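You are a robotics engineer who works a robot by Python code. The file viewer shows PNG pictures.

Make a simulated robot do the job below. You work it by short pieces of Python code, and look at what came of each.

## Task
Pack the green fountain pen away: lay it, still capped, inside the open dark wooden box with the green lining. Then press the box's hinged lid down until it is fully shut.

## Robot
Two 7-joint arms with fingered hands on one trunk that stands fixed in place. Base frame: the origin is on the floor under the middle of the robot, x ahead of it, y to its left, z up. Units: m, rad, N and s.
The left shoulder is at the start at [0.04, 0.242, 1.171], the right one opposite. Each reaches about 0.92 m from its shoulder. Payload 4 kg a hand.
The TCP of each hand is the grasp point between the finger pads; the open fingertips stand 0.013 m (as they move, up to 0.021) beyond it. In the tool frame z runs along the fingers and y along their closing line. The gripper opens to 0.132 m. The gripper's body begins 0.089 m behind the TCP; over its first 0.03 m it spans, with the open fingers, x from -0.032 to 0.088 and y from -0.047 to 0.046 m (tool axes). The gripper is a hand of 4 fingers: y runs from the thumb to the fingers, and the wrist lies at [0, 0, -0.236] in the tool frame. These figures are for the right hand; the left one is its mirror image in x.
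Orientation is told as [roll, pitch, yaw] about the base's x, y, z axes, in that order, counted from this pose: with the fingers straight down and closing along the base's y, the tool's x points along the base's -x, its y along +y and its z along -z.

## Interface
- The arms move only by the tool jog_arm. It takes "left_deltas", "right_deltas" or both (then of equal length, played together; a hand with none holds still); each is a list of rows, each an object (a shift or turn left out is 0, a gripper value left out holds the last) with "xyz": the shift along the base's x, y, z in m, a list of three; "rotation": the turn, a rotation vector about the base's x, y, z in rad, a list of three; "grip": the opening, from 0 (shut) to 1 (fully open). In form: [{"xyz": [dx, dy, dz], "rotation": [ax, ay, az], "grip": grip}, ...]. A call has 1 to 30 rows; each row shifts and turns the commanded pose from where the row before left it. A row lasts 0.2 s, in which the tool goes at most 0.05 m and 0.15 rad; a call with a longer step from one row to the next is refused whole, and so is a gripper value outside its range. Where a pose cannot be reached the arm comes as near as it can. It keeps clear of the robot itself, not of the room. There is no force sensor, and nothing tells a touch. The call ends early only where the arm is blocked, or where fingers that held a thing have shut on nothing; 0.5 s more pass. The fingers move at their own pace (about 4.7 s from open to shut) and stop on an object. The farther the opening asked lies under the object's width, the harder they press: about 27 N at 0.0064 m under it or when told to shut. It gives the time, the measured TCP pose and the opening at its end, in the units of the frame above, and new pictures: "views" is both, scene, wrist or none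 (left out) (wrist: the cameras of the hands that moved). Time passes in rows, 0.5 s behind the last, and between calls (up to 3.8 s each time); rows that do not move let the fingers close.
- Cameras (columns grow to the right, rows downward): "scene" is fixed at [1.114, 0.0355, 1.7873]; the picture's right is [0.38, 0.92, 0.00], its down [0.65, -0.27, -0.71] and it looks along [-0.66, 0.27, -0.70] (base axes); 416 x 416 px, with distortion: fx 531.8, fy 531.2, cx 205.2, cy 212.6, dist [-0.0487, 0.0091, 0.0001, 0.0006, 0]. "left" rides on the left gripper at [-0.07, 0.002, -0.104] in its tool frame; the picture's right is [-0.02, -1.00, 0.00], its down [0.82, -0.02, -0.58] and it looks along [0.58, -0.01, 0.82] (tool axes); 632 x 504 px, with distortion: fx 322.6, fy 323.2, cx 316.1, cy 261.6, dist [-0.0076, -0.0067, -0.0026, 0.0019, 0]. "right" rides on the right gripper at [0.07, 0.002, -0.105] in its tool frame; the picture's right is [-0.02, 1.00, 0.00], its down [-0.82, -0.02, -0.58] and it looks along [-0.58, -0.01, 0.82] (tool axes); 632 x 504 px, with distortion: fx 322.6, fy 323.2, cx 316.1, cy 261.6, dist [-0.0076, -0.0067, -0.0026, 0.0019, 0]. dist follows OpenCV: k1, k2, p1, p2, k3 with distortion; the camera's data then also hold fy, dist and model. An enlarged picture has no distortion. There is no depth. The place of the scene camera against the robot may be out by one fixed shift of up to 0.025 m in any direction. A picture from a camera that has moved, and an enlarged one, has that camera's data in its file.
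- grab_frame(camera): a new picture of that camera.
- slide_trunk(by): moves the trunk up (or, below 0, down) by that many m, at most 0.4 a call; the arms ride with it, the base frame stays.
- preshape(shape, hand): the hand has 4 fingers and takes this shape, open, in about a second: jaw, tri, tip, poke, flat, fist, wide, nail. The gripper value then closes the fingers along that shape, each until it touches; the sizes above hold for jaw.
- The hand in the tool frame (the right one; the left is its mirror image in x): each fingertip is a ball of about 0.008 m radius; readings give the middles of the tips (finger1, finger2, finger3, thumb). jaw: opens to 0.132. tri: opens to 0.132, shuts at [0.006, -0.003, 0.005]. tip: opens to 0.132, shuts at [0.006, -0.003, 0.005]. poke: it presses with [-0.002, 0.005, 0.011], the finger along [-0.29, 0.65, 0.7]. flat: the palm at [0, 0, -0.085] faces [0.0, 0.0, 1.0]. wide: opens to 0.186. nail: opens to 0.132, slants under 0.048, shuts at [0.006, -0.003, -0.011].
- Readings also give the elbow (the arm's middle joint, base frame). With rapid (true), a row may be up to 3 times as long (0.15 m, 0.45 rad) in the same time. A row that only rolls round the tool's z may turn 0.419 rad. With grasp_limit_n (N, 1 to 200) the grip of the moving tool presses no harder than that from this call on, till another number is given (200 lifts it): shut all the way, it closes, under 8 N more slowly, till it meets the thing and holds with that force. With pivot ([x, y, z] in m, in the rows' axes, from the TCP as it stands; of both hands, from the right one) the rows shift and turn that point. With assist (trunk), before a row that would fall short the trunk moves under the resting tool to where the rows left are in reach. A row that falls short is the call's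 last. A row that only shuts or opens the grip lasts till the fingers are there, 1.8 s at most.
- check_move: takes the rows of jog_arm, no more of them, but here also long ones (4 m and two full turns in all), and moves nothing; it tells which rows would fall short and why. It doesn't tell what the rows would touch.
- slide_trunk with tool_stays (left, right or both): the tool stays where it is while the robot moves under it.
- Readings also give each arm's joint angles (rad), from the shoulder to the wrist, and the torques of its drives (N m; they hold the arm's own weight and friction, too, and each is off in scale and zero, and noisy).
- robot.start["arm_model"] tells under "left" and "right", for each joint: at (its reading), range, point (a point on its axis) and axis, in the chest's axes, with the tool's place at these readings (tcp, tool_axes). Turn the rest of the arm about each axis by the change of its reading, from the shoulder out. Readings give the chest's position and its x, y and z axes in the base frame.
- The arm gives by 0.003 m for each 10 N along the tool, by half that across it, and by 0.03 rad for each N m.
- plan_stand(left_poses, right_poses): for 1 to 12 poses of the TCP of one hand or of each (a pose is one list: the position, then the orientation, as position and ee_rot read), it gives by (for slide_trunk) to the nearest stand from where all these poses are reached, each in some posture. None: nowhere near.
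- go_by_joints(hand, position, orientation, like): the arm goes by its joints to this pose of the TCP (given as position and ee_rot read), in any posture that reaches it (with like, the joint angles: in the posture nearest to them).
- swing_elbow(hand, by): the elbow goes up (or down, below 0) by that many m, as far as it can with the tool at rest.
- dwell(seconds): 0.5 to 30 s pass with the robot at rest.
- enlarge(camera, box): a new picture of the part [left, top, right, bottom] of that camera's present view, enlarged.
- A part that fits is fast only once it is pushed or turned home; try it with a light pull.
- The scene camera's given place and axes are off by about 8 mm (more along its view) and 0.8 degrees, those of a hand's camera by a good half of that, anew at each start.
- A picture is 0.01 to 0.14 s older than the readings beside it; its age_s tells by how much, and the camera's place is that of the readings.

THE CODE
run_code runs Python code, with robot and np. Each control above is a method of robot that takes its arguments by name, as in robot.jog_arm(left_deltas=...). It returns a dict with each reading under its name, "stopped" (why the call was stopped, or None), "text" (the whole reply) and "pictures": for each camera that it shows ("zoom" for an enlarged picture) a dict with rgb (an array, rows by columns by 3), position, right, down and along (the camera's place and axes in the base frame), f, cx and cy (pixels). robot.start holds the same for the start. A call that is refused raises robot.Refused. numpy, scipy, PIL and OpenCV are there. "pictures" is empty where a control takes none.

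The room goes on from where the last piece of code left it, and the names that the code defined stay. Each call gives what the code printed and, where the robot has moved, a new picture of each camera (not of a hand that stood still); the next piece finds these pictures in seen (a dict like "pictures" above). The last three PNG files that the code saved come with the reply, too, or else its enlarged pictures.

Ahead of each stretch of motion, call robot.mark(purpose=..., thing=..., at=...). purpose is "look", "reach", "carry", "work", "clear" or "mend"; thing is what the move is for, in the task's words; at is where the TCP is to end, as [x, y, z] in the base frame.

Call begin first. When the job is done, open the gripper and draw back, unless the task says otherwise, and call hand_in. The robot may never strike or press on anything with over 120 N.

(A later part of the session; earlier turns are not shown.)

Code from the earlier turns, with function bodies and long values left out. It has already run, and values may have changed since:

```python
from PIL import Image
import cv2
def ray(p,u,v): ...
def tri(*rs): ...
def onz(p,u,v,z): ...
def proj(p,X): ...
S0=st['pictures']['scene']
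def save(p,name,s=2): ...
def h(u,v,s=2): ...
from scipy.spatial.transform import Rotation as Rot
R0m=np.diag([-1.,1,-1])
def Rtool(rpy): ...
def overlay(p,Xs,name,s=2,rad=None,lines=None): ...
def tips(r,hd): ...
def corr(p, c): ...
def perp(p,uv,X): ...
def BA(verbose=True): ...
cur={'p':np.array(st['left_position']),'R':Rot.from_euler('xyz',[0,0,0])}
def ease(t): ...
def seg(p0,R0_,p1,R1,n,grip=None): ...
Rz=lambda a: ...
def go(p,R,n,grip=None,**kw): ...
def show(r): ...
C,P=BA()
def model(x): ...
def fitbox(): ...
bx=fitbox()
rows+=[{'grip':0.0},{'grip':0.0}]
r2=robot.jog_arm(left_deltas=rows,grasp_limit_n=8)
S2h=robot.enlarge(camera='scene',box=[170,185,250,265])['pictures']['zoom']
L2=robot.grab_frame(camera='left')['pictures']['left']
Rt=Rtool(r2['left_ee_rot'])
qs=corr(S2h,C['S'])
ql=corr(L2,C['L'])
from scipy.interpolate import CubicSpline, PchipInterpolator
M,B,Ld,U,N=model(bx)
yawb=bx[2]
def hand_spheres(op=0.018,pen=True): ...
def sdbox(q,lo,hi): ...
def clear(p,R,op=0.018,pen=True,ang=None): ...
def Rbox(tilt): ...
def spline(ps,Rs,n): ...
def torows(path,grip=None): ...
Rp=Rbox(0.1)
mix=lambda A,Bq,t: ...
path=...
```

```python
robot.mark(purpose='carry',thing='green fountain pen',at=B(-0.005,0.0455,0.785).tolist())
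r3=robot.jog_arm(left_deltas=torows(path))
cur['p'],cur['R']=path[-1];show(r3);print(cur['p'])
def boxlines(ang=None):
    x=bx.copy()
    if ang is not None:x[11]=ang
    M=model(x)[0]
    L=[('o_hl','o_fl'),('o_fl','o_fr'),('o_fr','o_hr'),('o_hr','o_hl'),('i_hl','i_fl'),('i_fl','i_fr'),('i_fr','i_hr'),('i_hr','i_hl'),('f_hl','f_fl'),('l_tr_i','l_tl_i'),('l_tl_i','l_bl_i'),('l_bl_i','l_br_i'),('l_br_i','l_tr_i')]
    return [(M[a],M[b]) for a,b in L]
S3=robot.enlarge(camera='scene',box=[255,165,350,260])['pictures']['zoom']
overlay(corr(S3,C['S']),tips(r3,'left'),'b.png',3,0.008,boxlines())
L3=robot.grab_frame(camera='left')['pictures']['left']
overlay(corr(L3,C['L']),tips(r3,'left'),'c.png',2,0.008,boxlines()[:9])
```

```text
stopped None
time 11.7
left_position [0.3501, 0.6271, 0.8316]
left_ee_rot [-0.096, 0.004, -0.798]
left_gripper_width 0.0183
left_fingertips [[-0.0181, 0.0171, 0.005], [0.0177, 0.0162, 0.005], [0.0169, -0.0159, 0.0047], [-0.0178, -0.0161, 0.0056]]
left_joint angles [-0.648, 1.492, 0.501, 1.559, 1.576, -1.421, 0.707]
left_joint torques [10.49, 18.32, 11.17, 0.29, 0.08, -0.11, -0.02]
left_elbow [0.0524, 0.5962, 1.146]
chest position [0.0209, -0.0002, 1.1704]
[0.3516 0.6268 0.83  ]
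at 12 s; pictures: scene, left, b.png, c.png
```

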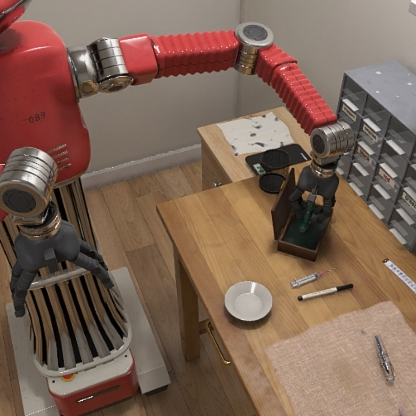

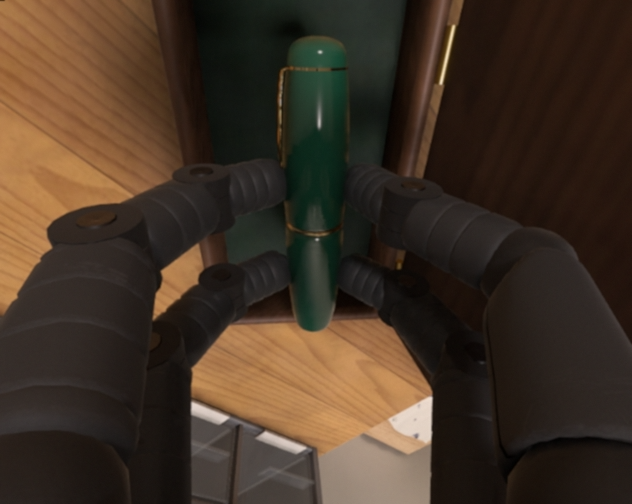

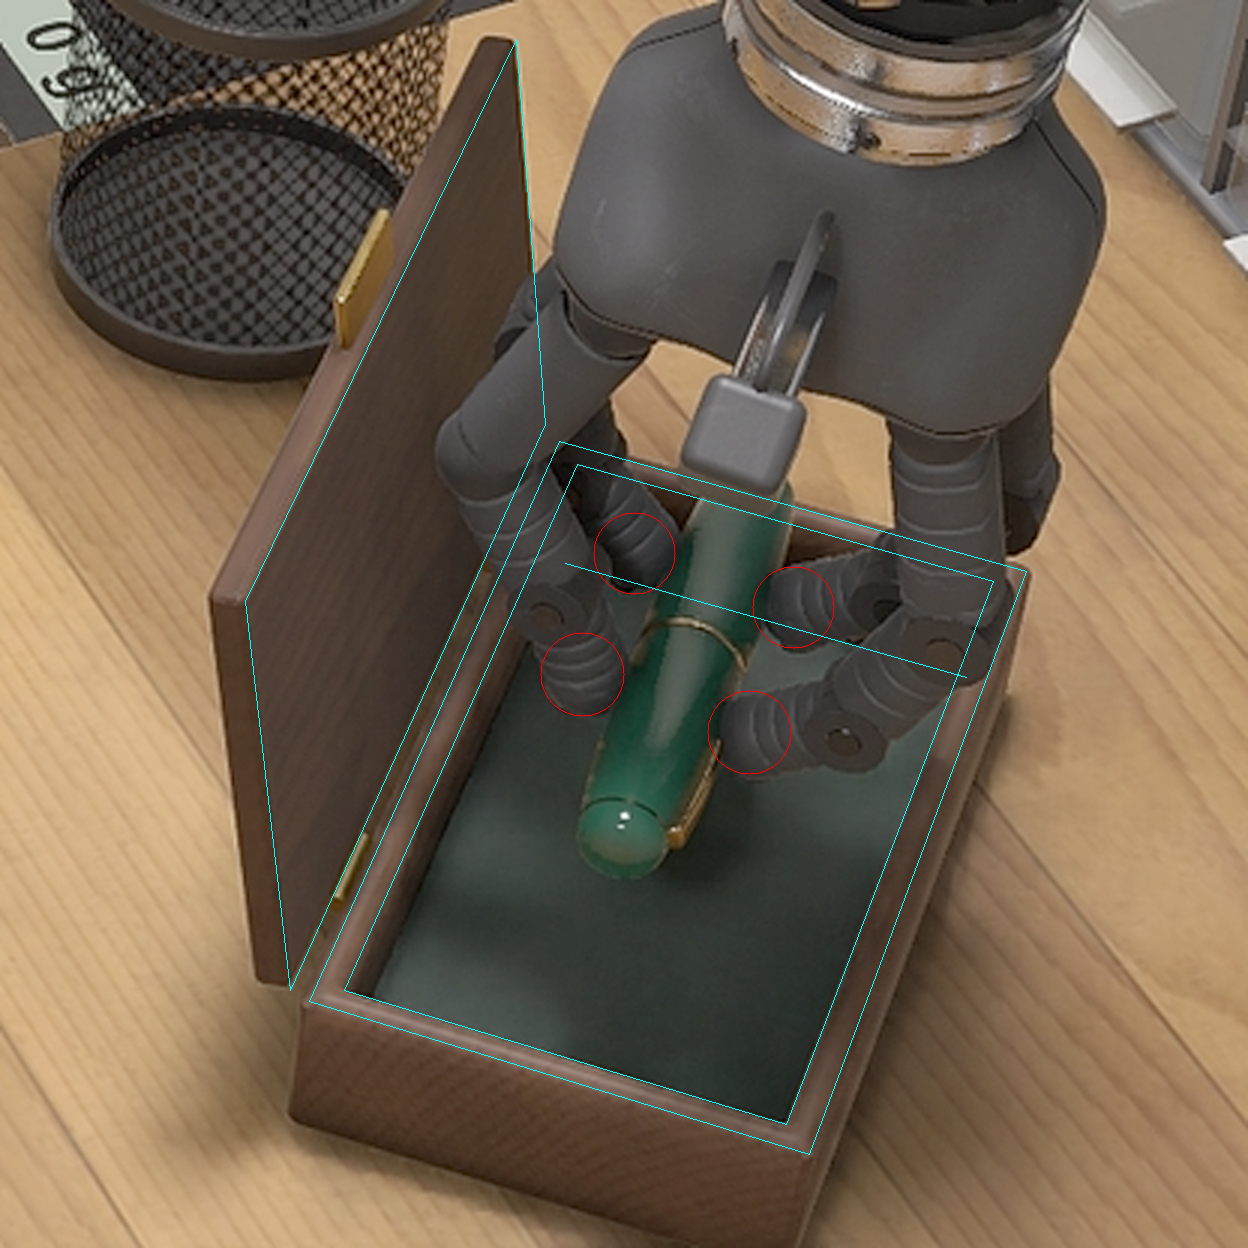

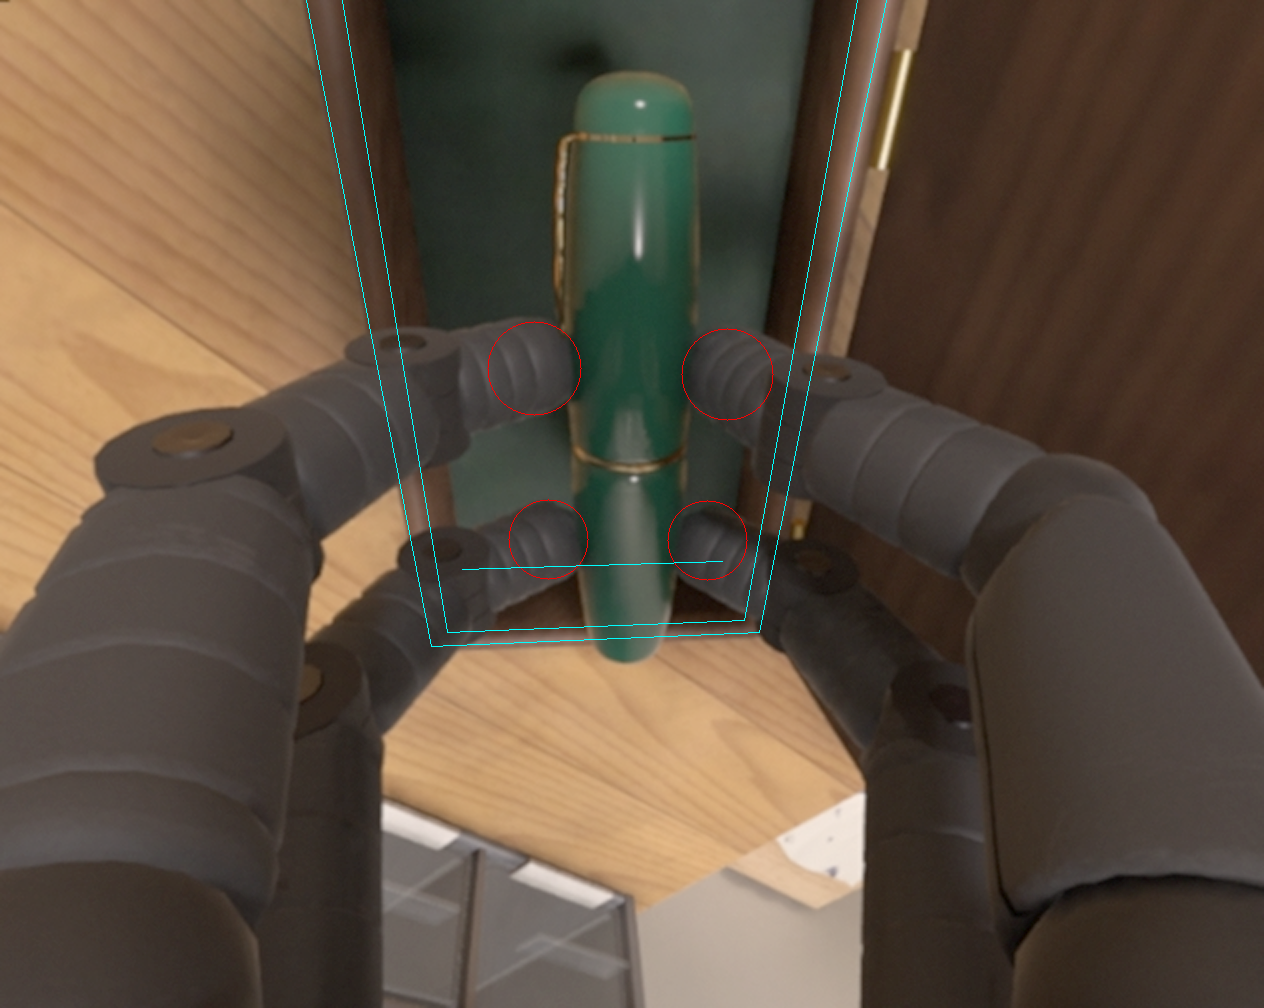

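```python
r4=go(B(-0.005,0.0455,0.785),Rp,7)
print(cur['p'])
S4=robot.enlarge(camera='scene',box=[255,165,350,260])['pictures']['zoom']
overlay(corr(S4,C['S']),tips(r4,'left'),'b.png',3,0.008,boxlines())
L4=robot.grab_frame(camera='left')['pictures']['left']
overlay(corr(L4,C['L']),[],'c.png',2,0.008,boxlines()[:9])
```

```text
stopped None
time 13.5
left_position [0.3496, 0.6262, 0.7854]
left_ee_rot [-0.096, 0.0, -0.802]
left_gripper_width 0.0183
left_fingertips [[-0.0181, 0.0171, 0.005], [0.0177, 0.0162, 0.005], [0.0169, -0.0159, 0.0047], [-0.0178, -0.0161, 0.0056]]
left_joint angles [-0.723, 1.593, 0.353, 1.515, 1.682, -1.201, 0.689]
left_joint torques [9.57, 17.86, 8.93, -1.0, 0.27, -0.01, -0.03]
left_elbow [0.0735, 0.596, 1.1629]
chest position [0.0208, -0.0003, 1.1704]
[0.3506 0.6257 0.785 ]
at 13 s; pictures: scene, left, b.png, c.png
```

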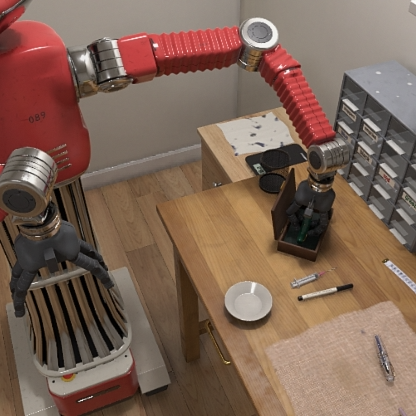

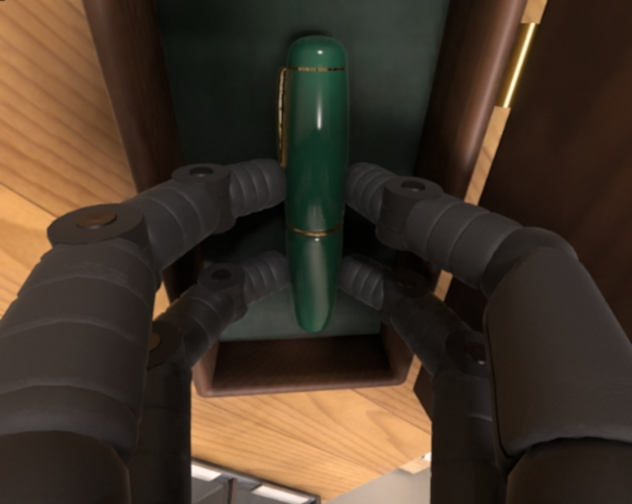

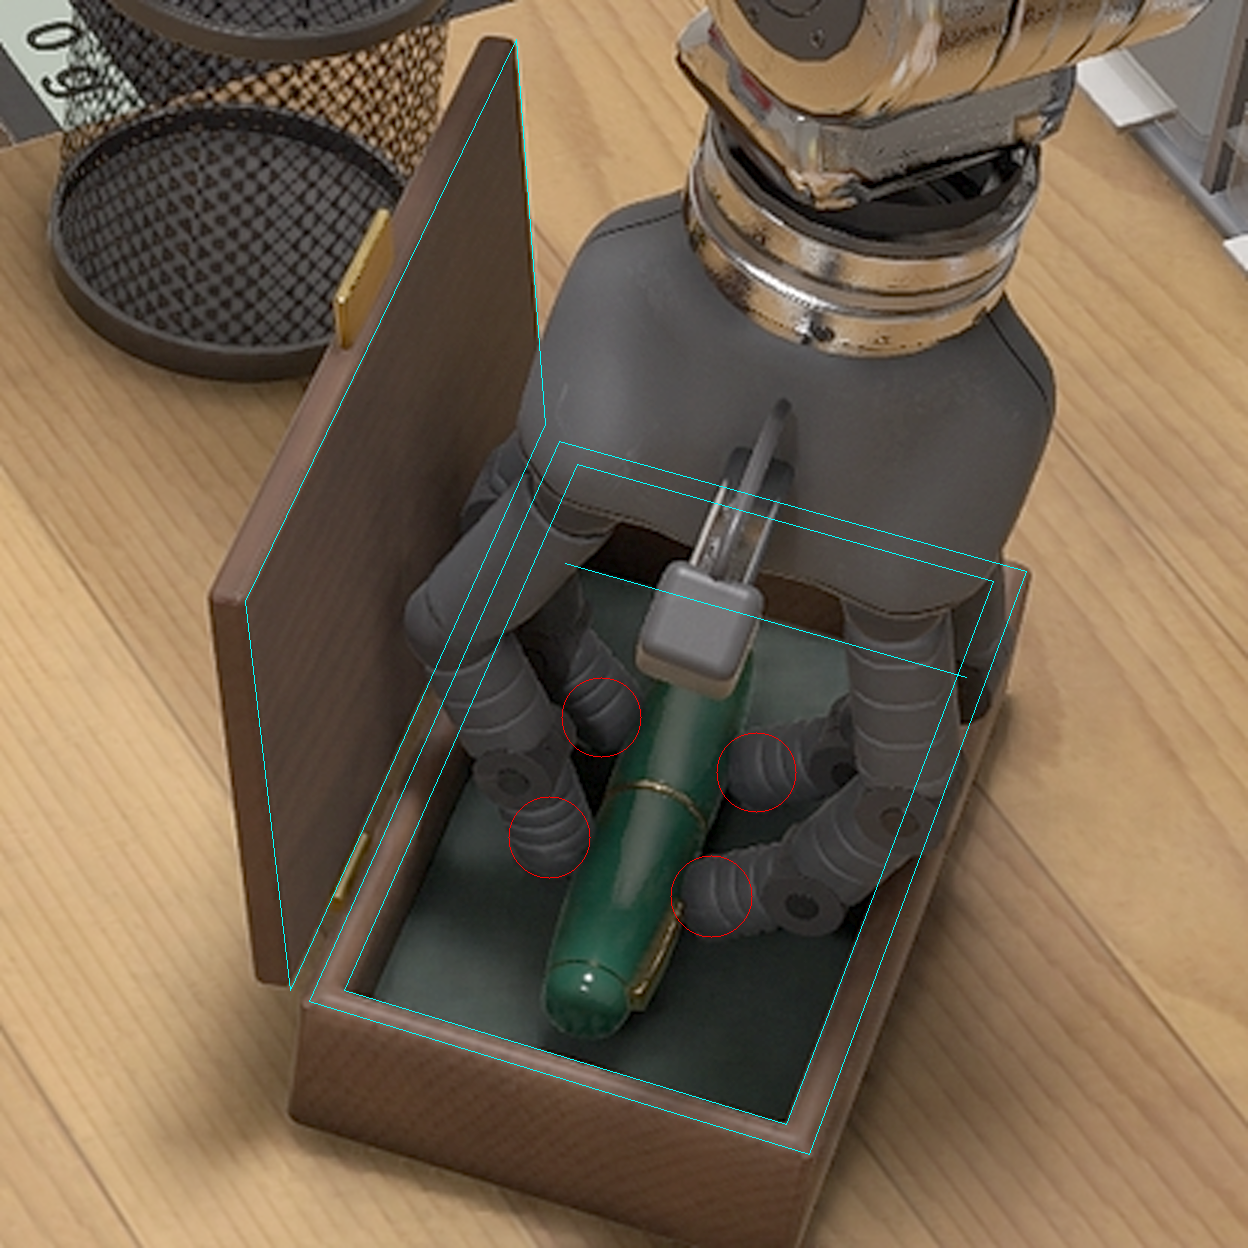

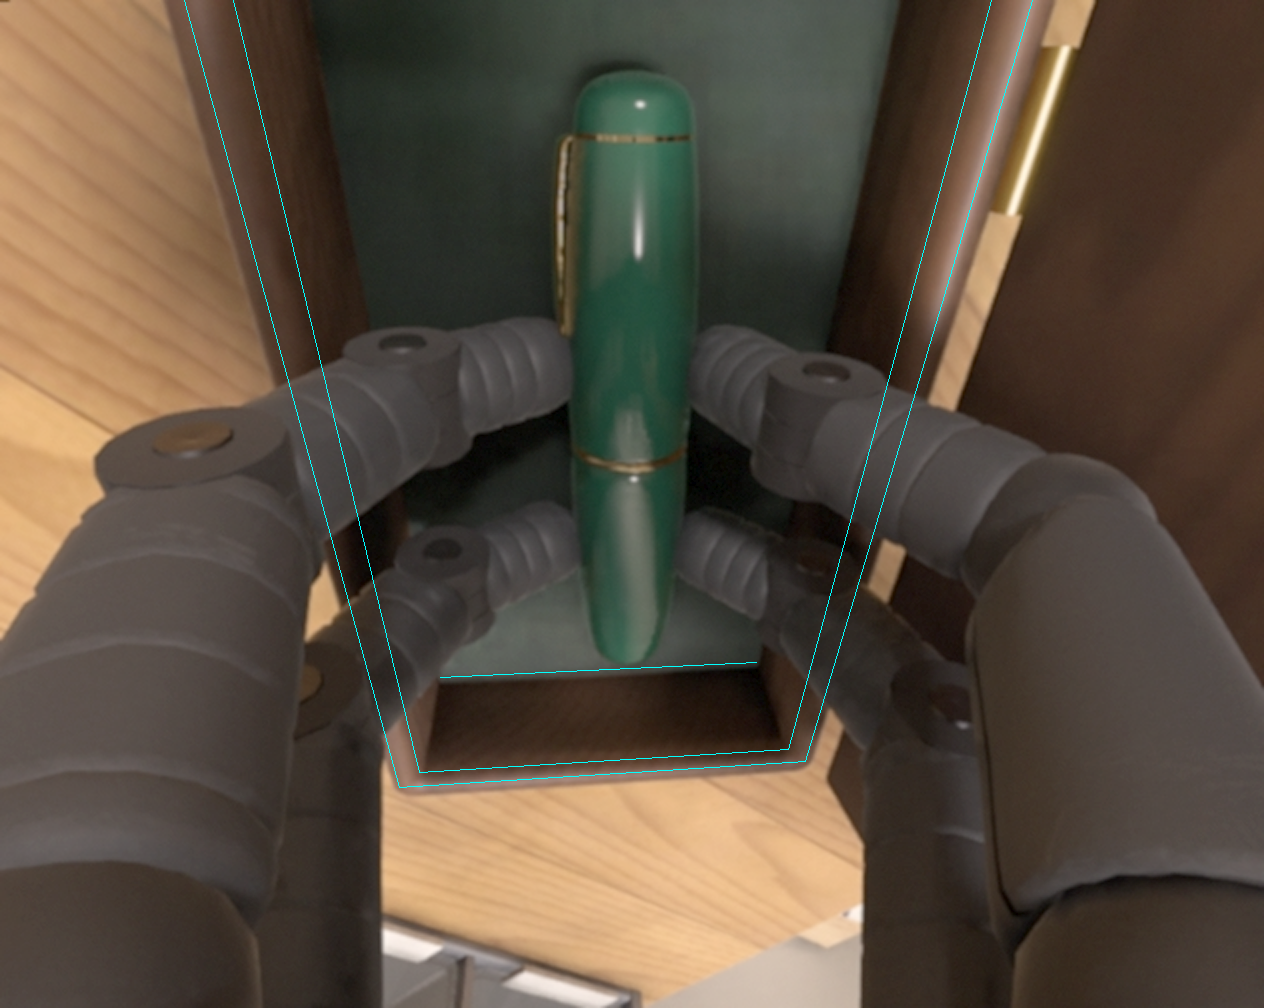

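```python
pu=B(-0.005,0.046,0.865)
robot.mark(purpose='clear',thing='green fountain pen',at=pu.tolist())
rows=[{'grip':0.19},{'grip':0.19}]+seg(cur['p'],cur['R'],pu,Rp,7,0.19)
r5=robot.jog_arm(left_deltas=rows);cur['p']=pu;show(r5)
S5=robot.enlarge(camera='scene',box=[255,165,350,260])['pictures']['zoom']
overlay(corr(S5,C['S']),tips(r5,'left'),'b.png',2,0.008,boxlines())
```

```text
stopped None
time 16.4
left_position [0.3511, 0.6272, 0.8661]
left_ee_rot [-0.095, 0.0, -0.802]
left_gripper_width 0.0245
left_fingertips [[-0.0178, 0.0202, 0.0043], [0.0178, 0.0193, 0.0053], [0.0176, -0.0199, 0.0051], [-0.018, -0.0197, 0.0054]]
left_joint angles [-0.648, 1.457, 0.628, 1.588, 1.546, -1.546, 0.716]
left_joint torques [9.22, 19.33, 9.92, 0.38, 0.25, -0.02, 0.04]
left_elbow [0.045, 0.5971, 1.1372]
chest position [0.0209, -0.0001, 1.1703]
at 16 s; pictures: scene, left, b.png
```

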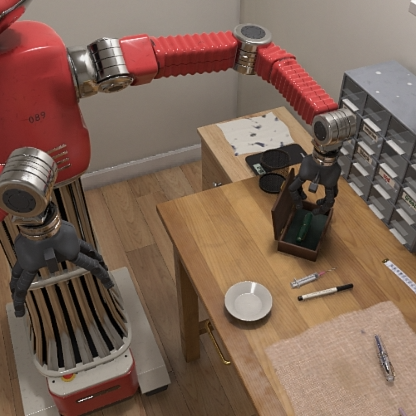

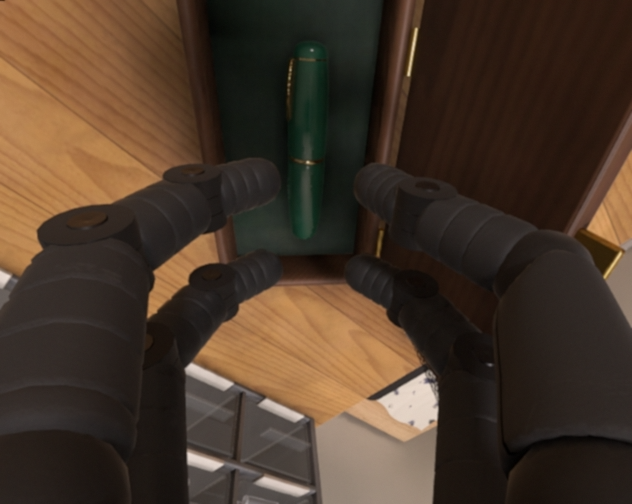

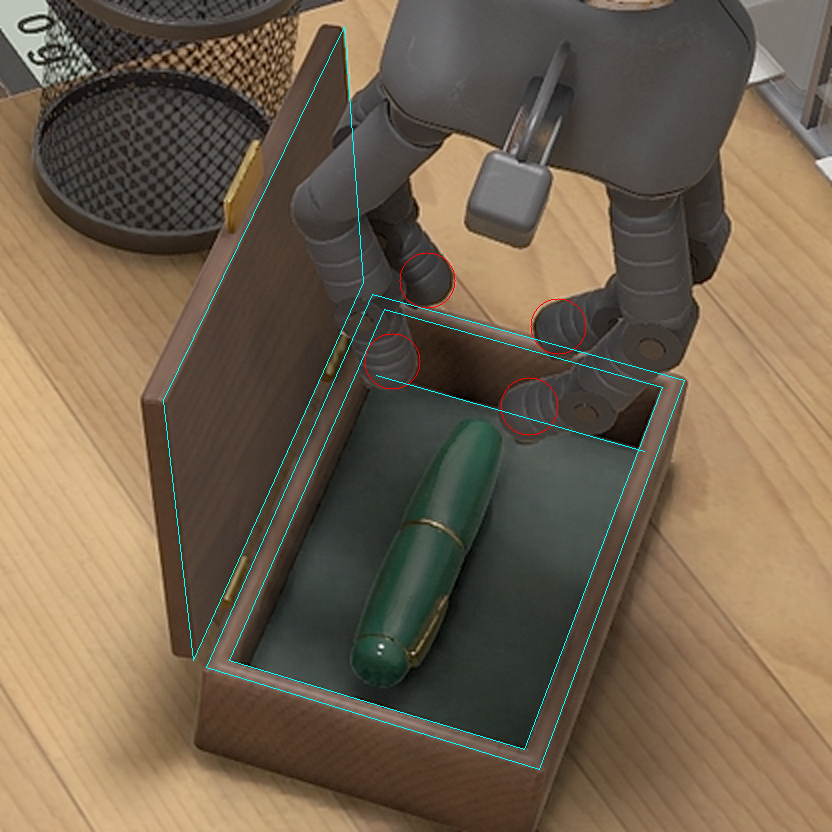

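```python
from scipy.optimize import brentq
def lidpt(ang,a,r,t):
    x=bx.copy();x[11]=ang;return model(x)[2](a,r,t)
def lidpose(deg,tilt,r=0.082,gapmm=0):
    a=np.radians(deg);R=Rbox(tilt)
    ts=np.arange(0.07,0.0,-0.0002)
    for t in ts:
        if clear(lidpt(a,0,r,t),R,0.0,False,a)['lid']<=gapmm:break
    return lidpt(a,0,r,t),R
T0=-0.55
pb,Rb=lidpose(100,T0,0.082,9)
tob=lambda p:np.array([(p-B(0,0,0))@U,(p-B(0,0,0))@N,p[2]])
print(pb,tob(pb))
over=spline([cur['p'],B(-0.004,0.040,0.905),B(-0.002,0.008,0.938),B(0,-0.035,0.938),B(0,-0.058,0.91),pb],[Rp,Rbox(0.03),Rbox(-0.15),Rbox(-0.35),Rbox(-0.5),Rb],13)
for p,R in over:print(tob(p),clear(p,R,0.025,False)['lid'],clear(p,R,0.0,False)['lid'])
arc=[(pb,Rb)]
degs=np.linspace(100,4,17)
for d in degs:
    arc.append(lidpose(d,T0*min(1,d/80)))
    print(d,tob(arc[-1][0]))
print(robot.check_move(left_deltas=torows(over)+torows(arc))['text'])
```

```text
[0.2797 0.5498 0.8692] [-0.     -0.0583  0.8692]
[-0.005  0.046  0.865] 19.4 24.6
[-0.005   0.0458  0.8729] 21.4 26.6
[-0.0047  0.0445  0.8849] 23.4 29.1
[-0.0042  0.0415  0.8993] 24.8 31.5
[-0.0036  0.0354  0.9153] 25.0 32.3
[-0.0027  0.0207  0.9326] 23.0 30.7
[-0.0017  0.0025  0.938 ] 15.4 23.2
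[-0.0005 -0.0203  0.938 ] 15.7 15.8
[ 0.0001 -0.0395  0.9369] 24.9 20.5
[ 0.     -0.0547  0.9207] 12.0 14.3
[ 0.     -0.0581  0.9038] 3.0 11.5
[ 0.     -0.0582  0.8892] 1.8 8.1
[-0.     -0.0583  0.8771] 1.3 8.6
[-0.     -0.0583  0.8692] 1.7 8.8
100.0 [-0.     -0.049   0.8708]
94.0 [ 0.     -0.0389  0.8754]
88.0 [ 0.     -0.0282  0.8788]
82.0 [ 0.     -0.017   0.8808]
76.0 [-0.     -0.0065  0.8815]
70.0 [0.     0.0032 0.8812]
64.0 [-0.      0.0123  0.8801]
58.0 [-0.      0.0212  0.8781]
52.0 [0.     0.0299 0.8751]
46.0 [0.     0.0383 0.8711]
40.0 [0.     0.046  0.8663]
34.0 [0.     0.0534 0.8606]
28.0 [-0.      0.06    0.8541]
22.0 [-0.      0.0659  0.847 ]
16.0 [0.     0.071  0.8392]
10.0 [0.     0.0752 0.8308]
4.0 [0.     0.0785 0.8221]
every row is in reach
left fingertips at the last pose, as now bent (base frame): [[0.404, 0.647, 0.818], [0.379, 0.673, 0.817], [0.351, 0.645, 0.817], [0.376, 0.619, 0.817]]
at 16 s; pictures: scene
```

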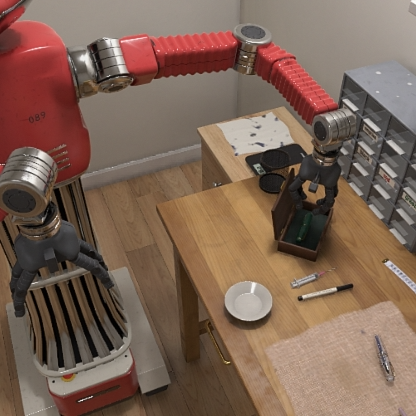

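```python
robot.mark(purpose='reach',thing="box's hinged lid",at=pb.tolist())
rows=torows(over,0.0)
r6=robot.jog_arm(left_deltas=rows);show(r6)
cur['p'],cur['R']=over[-1]
if r6['stopped'] is None and np.linalg.norm(np.array(r6['left_position'])-pb)<0.005:
    robot.mark(purpose='work',thing="box's hinged lid",at=B(0,0.08,0.815).tolist())
    r7=robot.jog_arm(left_deltas=torows(arc[:8]));show(r7)
    cur['p'],cur['R']=arc[7]
    S7=robot.enlarge(camera='scene',box=[250,160,350,260])['pictures']['zoom']
    overlay(corr(S7,C['S']),tips(r7,'left'),'b.png',2,0.008,boxlines(np.radians(degs[6])))
```

```text
stopped None
time 19.5
left_position [0.2801, 0.5507, 0.8691]
left_ee_rot [0.55, 0.003, -0.8]
left_gripper_width 0.0
left_fingertips [[-0.0184, 0.006, 0.0045], [0.0181, 0.0048, 0.0052], [0.0175, -0.0083, 0.0051], [-0.0185, -0.0076, 0.0048]]
left_joint angles [-0.756, 0.757, 0.836, 2.463, 0.66, -1.536, 0.918]
left_joint torques [-2.39, 10.52, 7.76, 4.62, -0.31, 0.27, -0.04]
left_elbow [-0.1252, 0.4997, 0.9915]
chest position [0.0197, 0.0003, 1.1716]
stopped None
time 21.4
left_position [0.3306, 0.5997, 0.8802]
left_ee_rot [0.435, -0.001, -0.799]
left_gripper_width 0.001
left_fingertips [[-0.0184, 0.006, 0.0045], [0.0177, 0.0054, 0.004], [0.0184, -0.0086, 0.0043], [-0.0176, -0.0072, 0.0035]]
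left_joint angles [-0.628, 0.976, 0.826, 2.185, 0.874, -1.564, 0.873]
left_joint torques [1.71, 14.72, 9.58, 3.69, -0.39, 0.32, -0.01]
left_elbow [-0.0585, 0.5453, 1.0199]
chest position [0.0197, 0.0002, 1.1711]
at 21 s; pictures: scene, left, b.png
```

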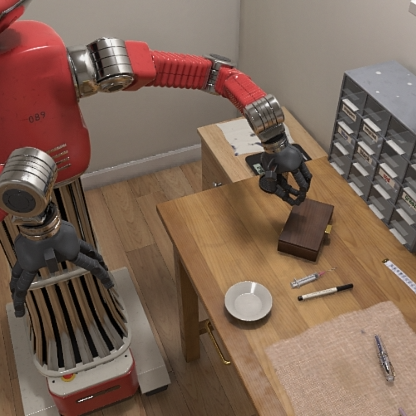

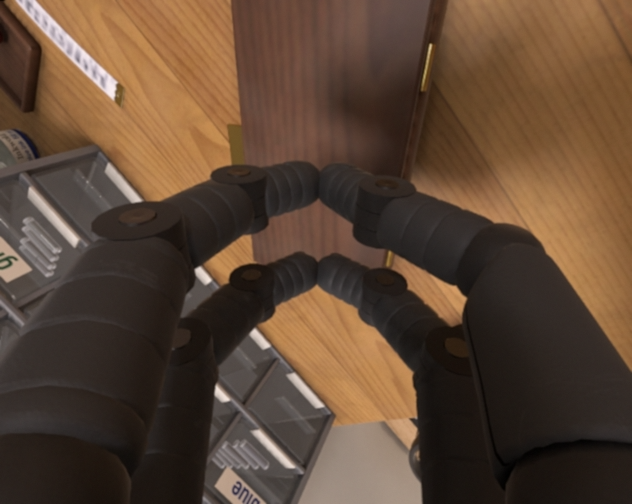

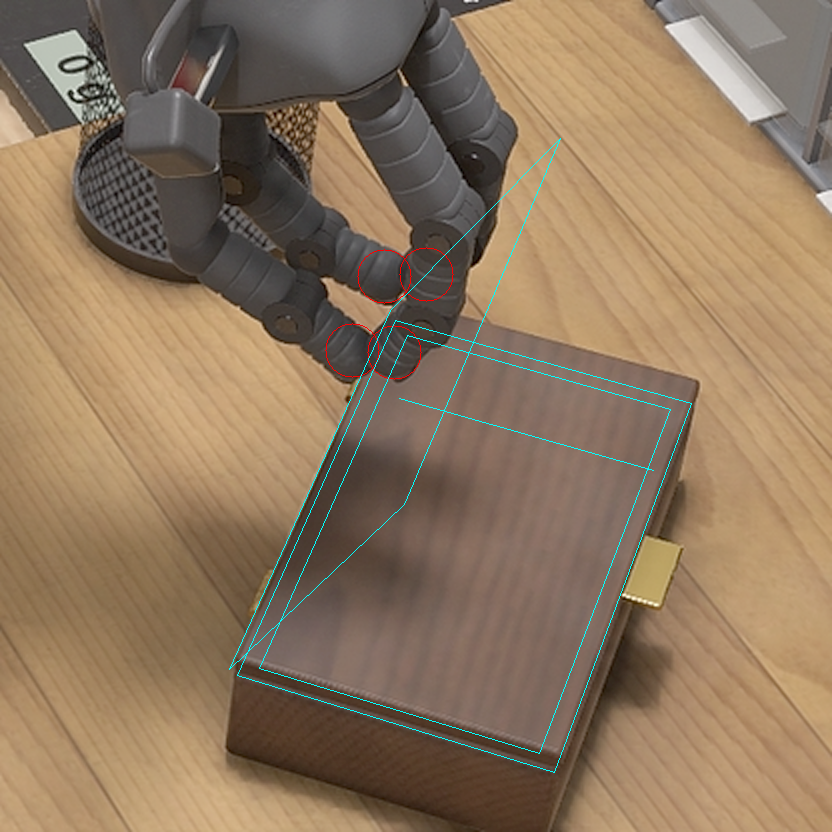

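```python
Sa=robot.enlarge(camera='scene',box=[268,194,338,264])['pictures']['zoom']
overlay(Sa,[],'a.png',3)
pe=B(0,0.078,0.8135)
robot.mark(purpose='work',thing="box's hinged lid",at=pe.tolist())
pp=spline([cur['p'],B(0,0.046,0.867),B(0,0.071,0.841),B(0,0.078,0.821)],[cur['R'],Rbox(-0.26),Rbox(-0.08),Rbox(0)],8)
pp+=[(B(0,0.078,0.817),Rbox(0)),(B(0,0.078,0.815),Rbox(0)),(pe,Rbox(0))]
r8=robot.jog_arm(left_deltas=torows(pp));cur['p'],cur['R']=pp[-1];show(r8);print(pe)
Sb=robot.enlarge(camera='scene',box=[268,194,338,264])['pictures']['zoom']
overlay(corr(Sb,C['S']),tips(r8,'left'),'b.png',3,0.008)
```

```text
stopped None
time 24.1
left_position [0.3769, 0.6451, 0.8171]
left_ee_rot [-0.003, 0.003, -0.799]
left_gripper_width 0.0
left_fingertips [[-0.0174, 0.0059, 0.0046], [0.0176, 0.0034, 0.0046], [0.0187, -0.0066, 0.0038], [-0.0179, -0.0063, 0.0045]]
left_joint angles [-0.433, 1.607, 0.14, 1.506, 1.63, -1.206, 0.707]
left_joint torques [7.74, 19.91, 7.29, -0.22, 0.18, 0.42, 0.04]
left_elbow [0.077, 0.5962, 1.1716]
chest position [0.02, 0.0001, 1.1712]
[0.3773 0.6448 0.8135]
at 24 s; pictures: scene, left, a.png, b.png
```

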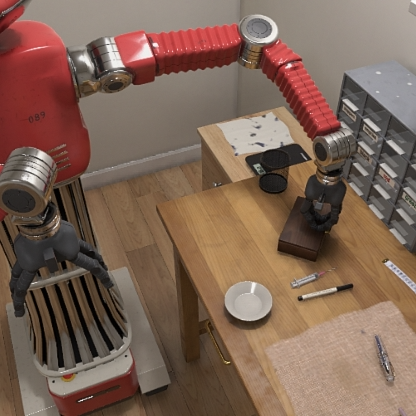

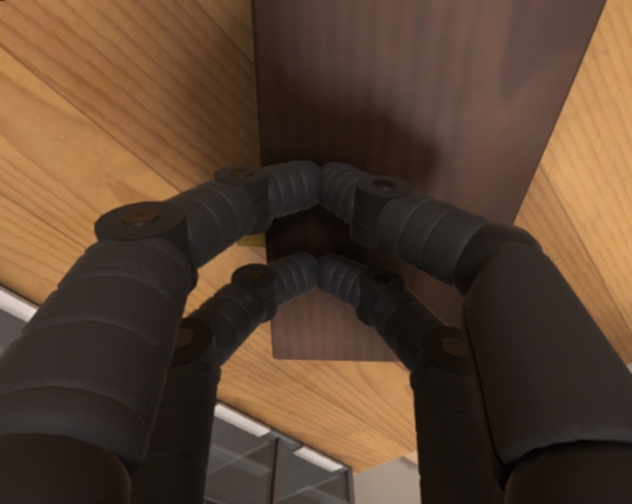

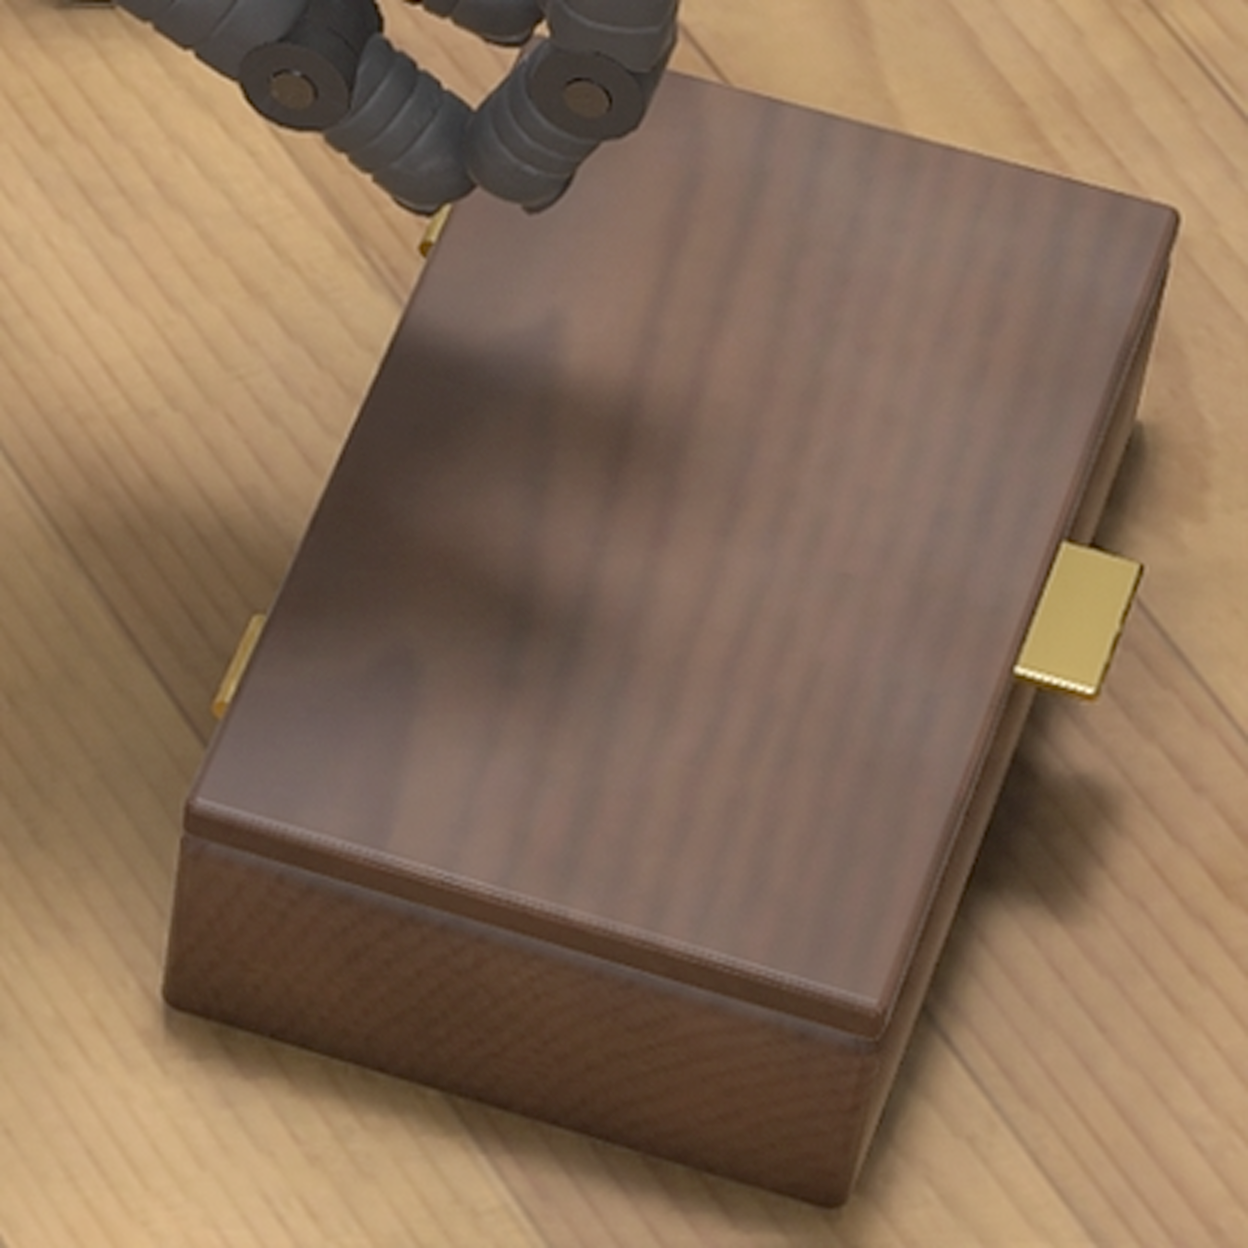

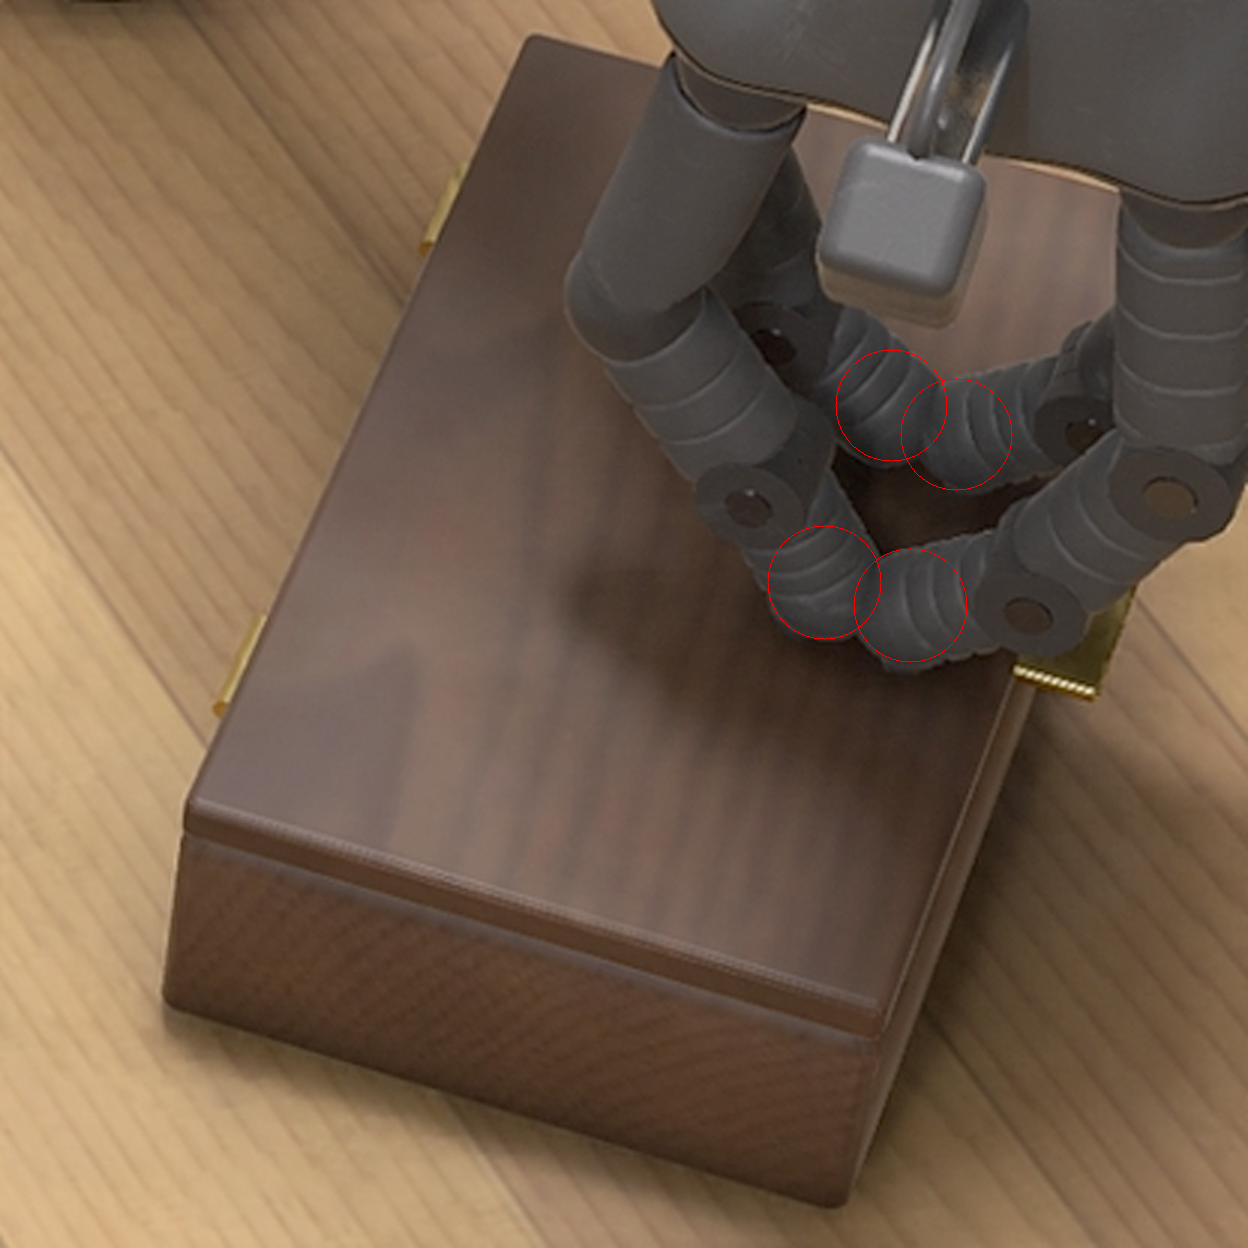

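```python
pf=B(0,0.03,0.97)
robot.mark(purpose='clear',thing="box's hinged lid",at=pf.tolist())
pp=spline([cur['p'],B(0,0.077,0.86),pf],[cur['R']]*3,14)
rows=torows(pp)
for r in rows[2:]:r['grip']=1.0
r9=robot.jog_arm(left_deltas=rows);cur['p']=pf;show(r9)
Sc=robot.enlarge(camera='scene',box=[268,194,338,264])['pictures']['zoom']
t=bx[12]+bx[13];Lh=bx[3]
cs=[lidpt(0,a,r,t) for a,r in ((Lh,0.002),(Lh,0.1008),(-Lh,0.1008),(-Lh,0.002))]
overlay(corr(Sc,C['S']),[],'a.png',2,None,list(zip(cs,cs[1:]+cs[:1])))
g=robot.grab_frame(camera='scene');print(g.get('left_gripper_width'))
Image.fromarray(cv2.resize(np.hstack([S0['rgb'],g['pictures']['scene']['rgb']]).astype(np.uint8),None,fx=2,fy=2)).save('b.png')
```

```text
stopped None
time 27.3
left_position [0.3424, 0.6119, 0.9707]
left_ee_rot [-0.005, 0.003, -0.797]
left_gripper_width 0.1319
left_fingertips [[-0.0181, 0.0733, 0.005], [0.018, 0.0733, 0.0061], [0.0184, -0.0744, 0.0046], [-0.0177, -0.0735, 0.0048]]
left_joint angles [-0.372, 1.326, 0.773, 1.768, 1.407, -1.918, 0.799]
left_joint torques [8.96, 22.54, 9.75, 1.12, 0.13, 0.05, -0.06]
left_elbow [0.033, 0.5927, 1.1019]
chest position [0.0209, 0.0009, 1.1704]
None
at 27 s; pictures: scene, left, a.png, b.png
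```

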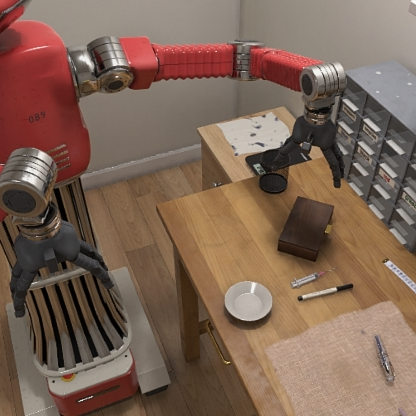

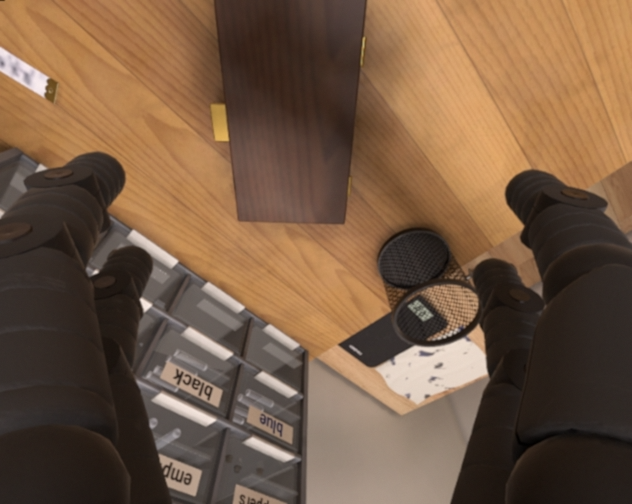

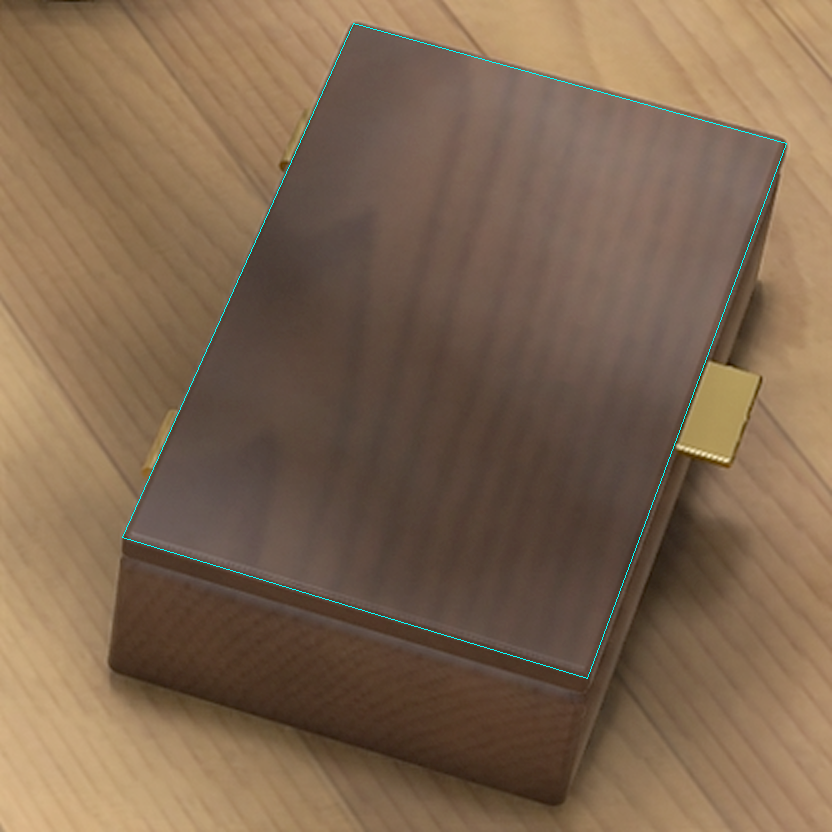

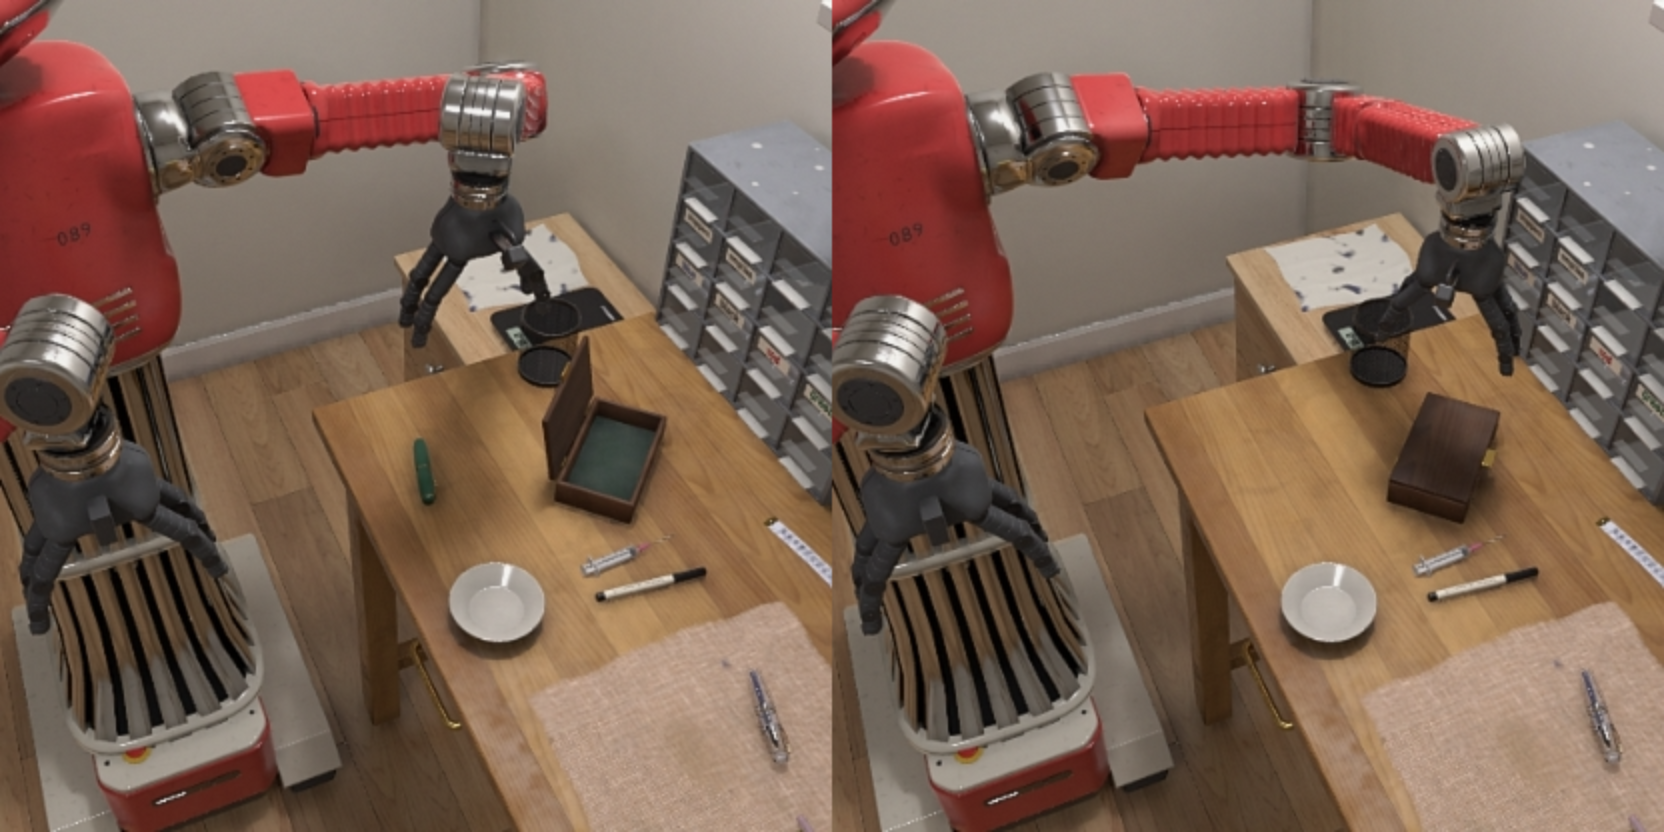

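Request:
hand_in()

```text
Handed in.
```

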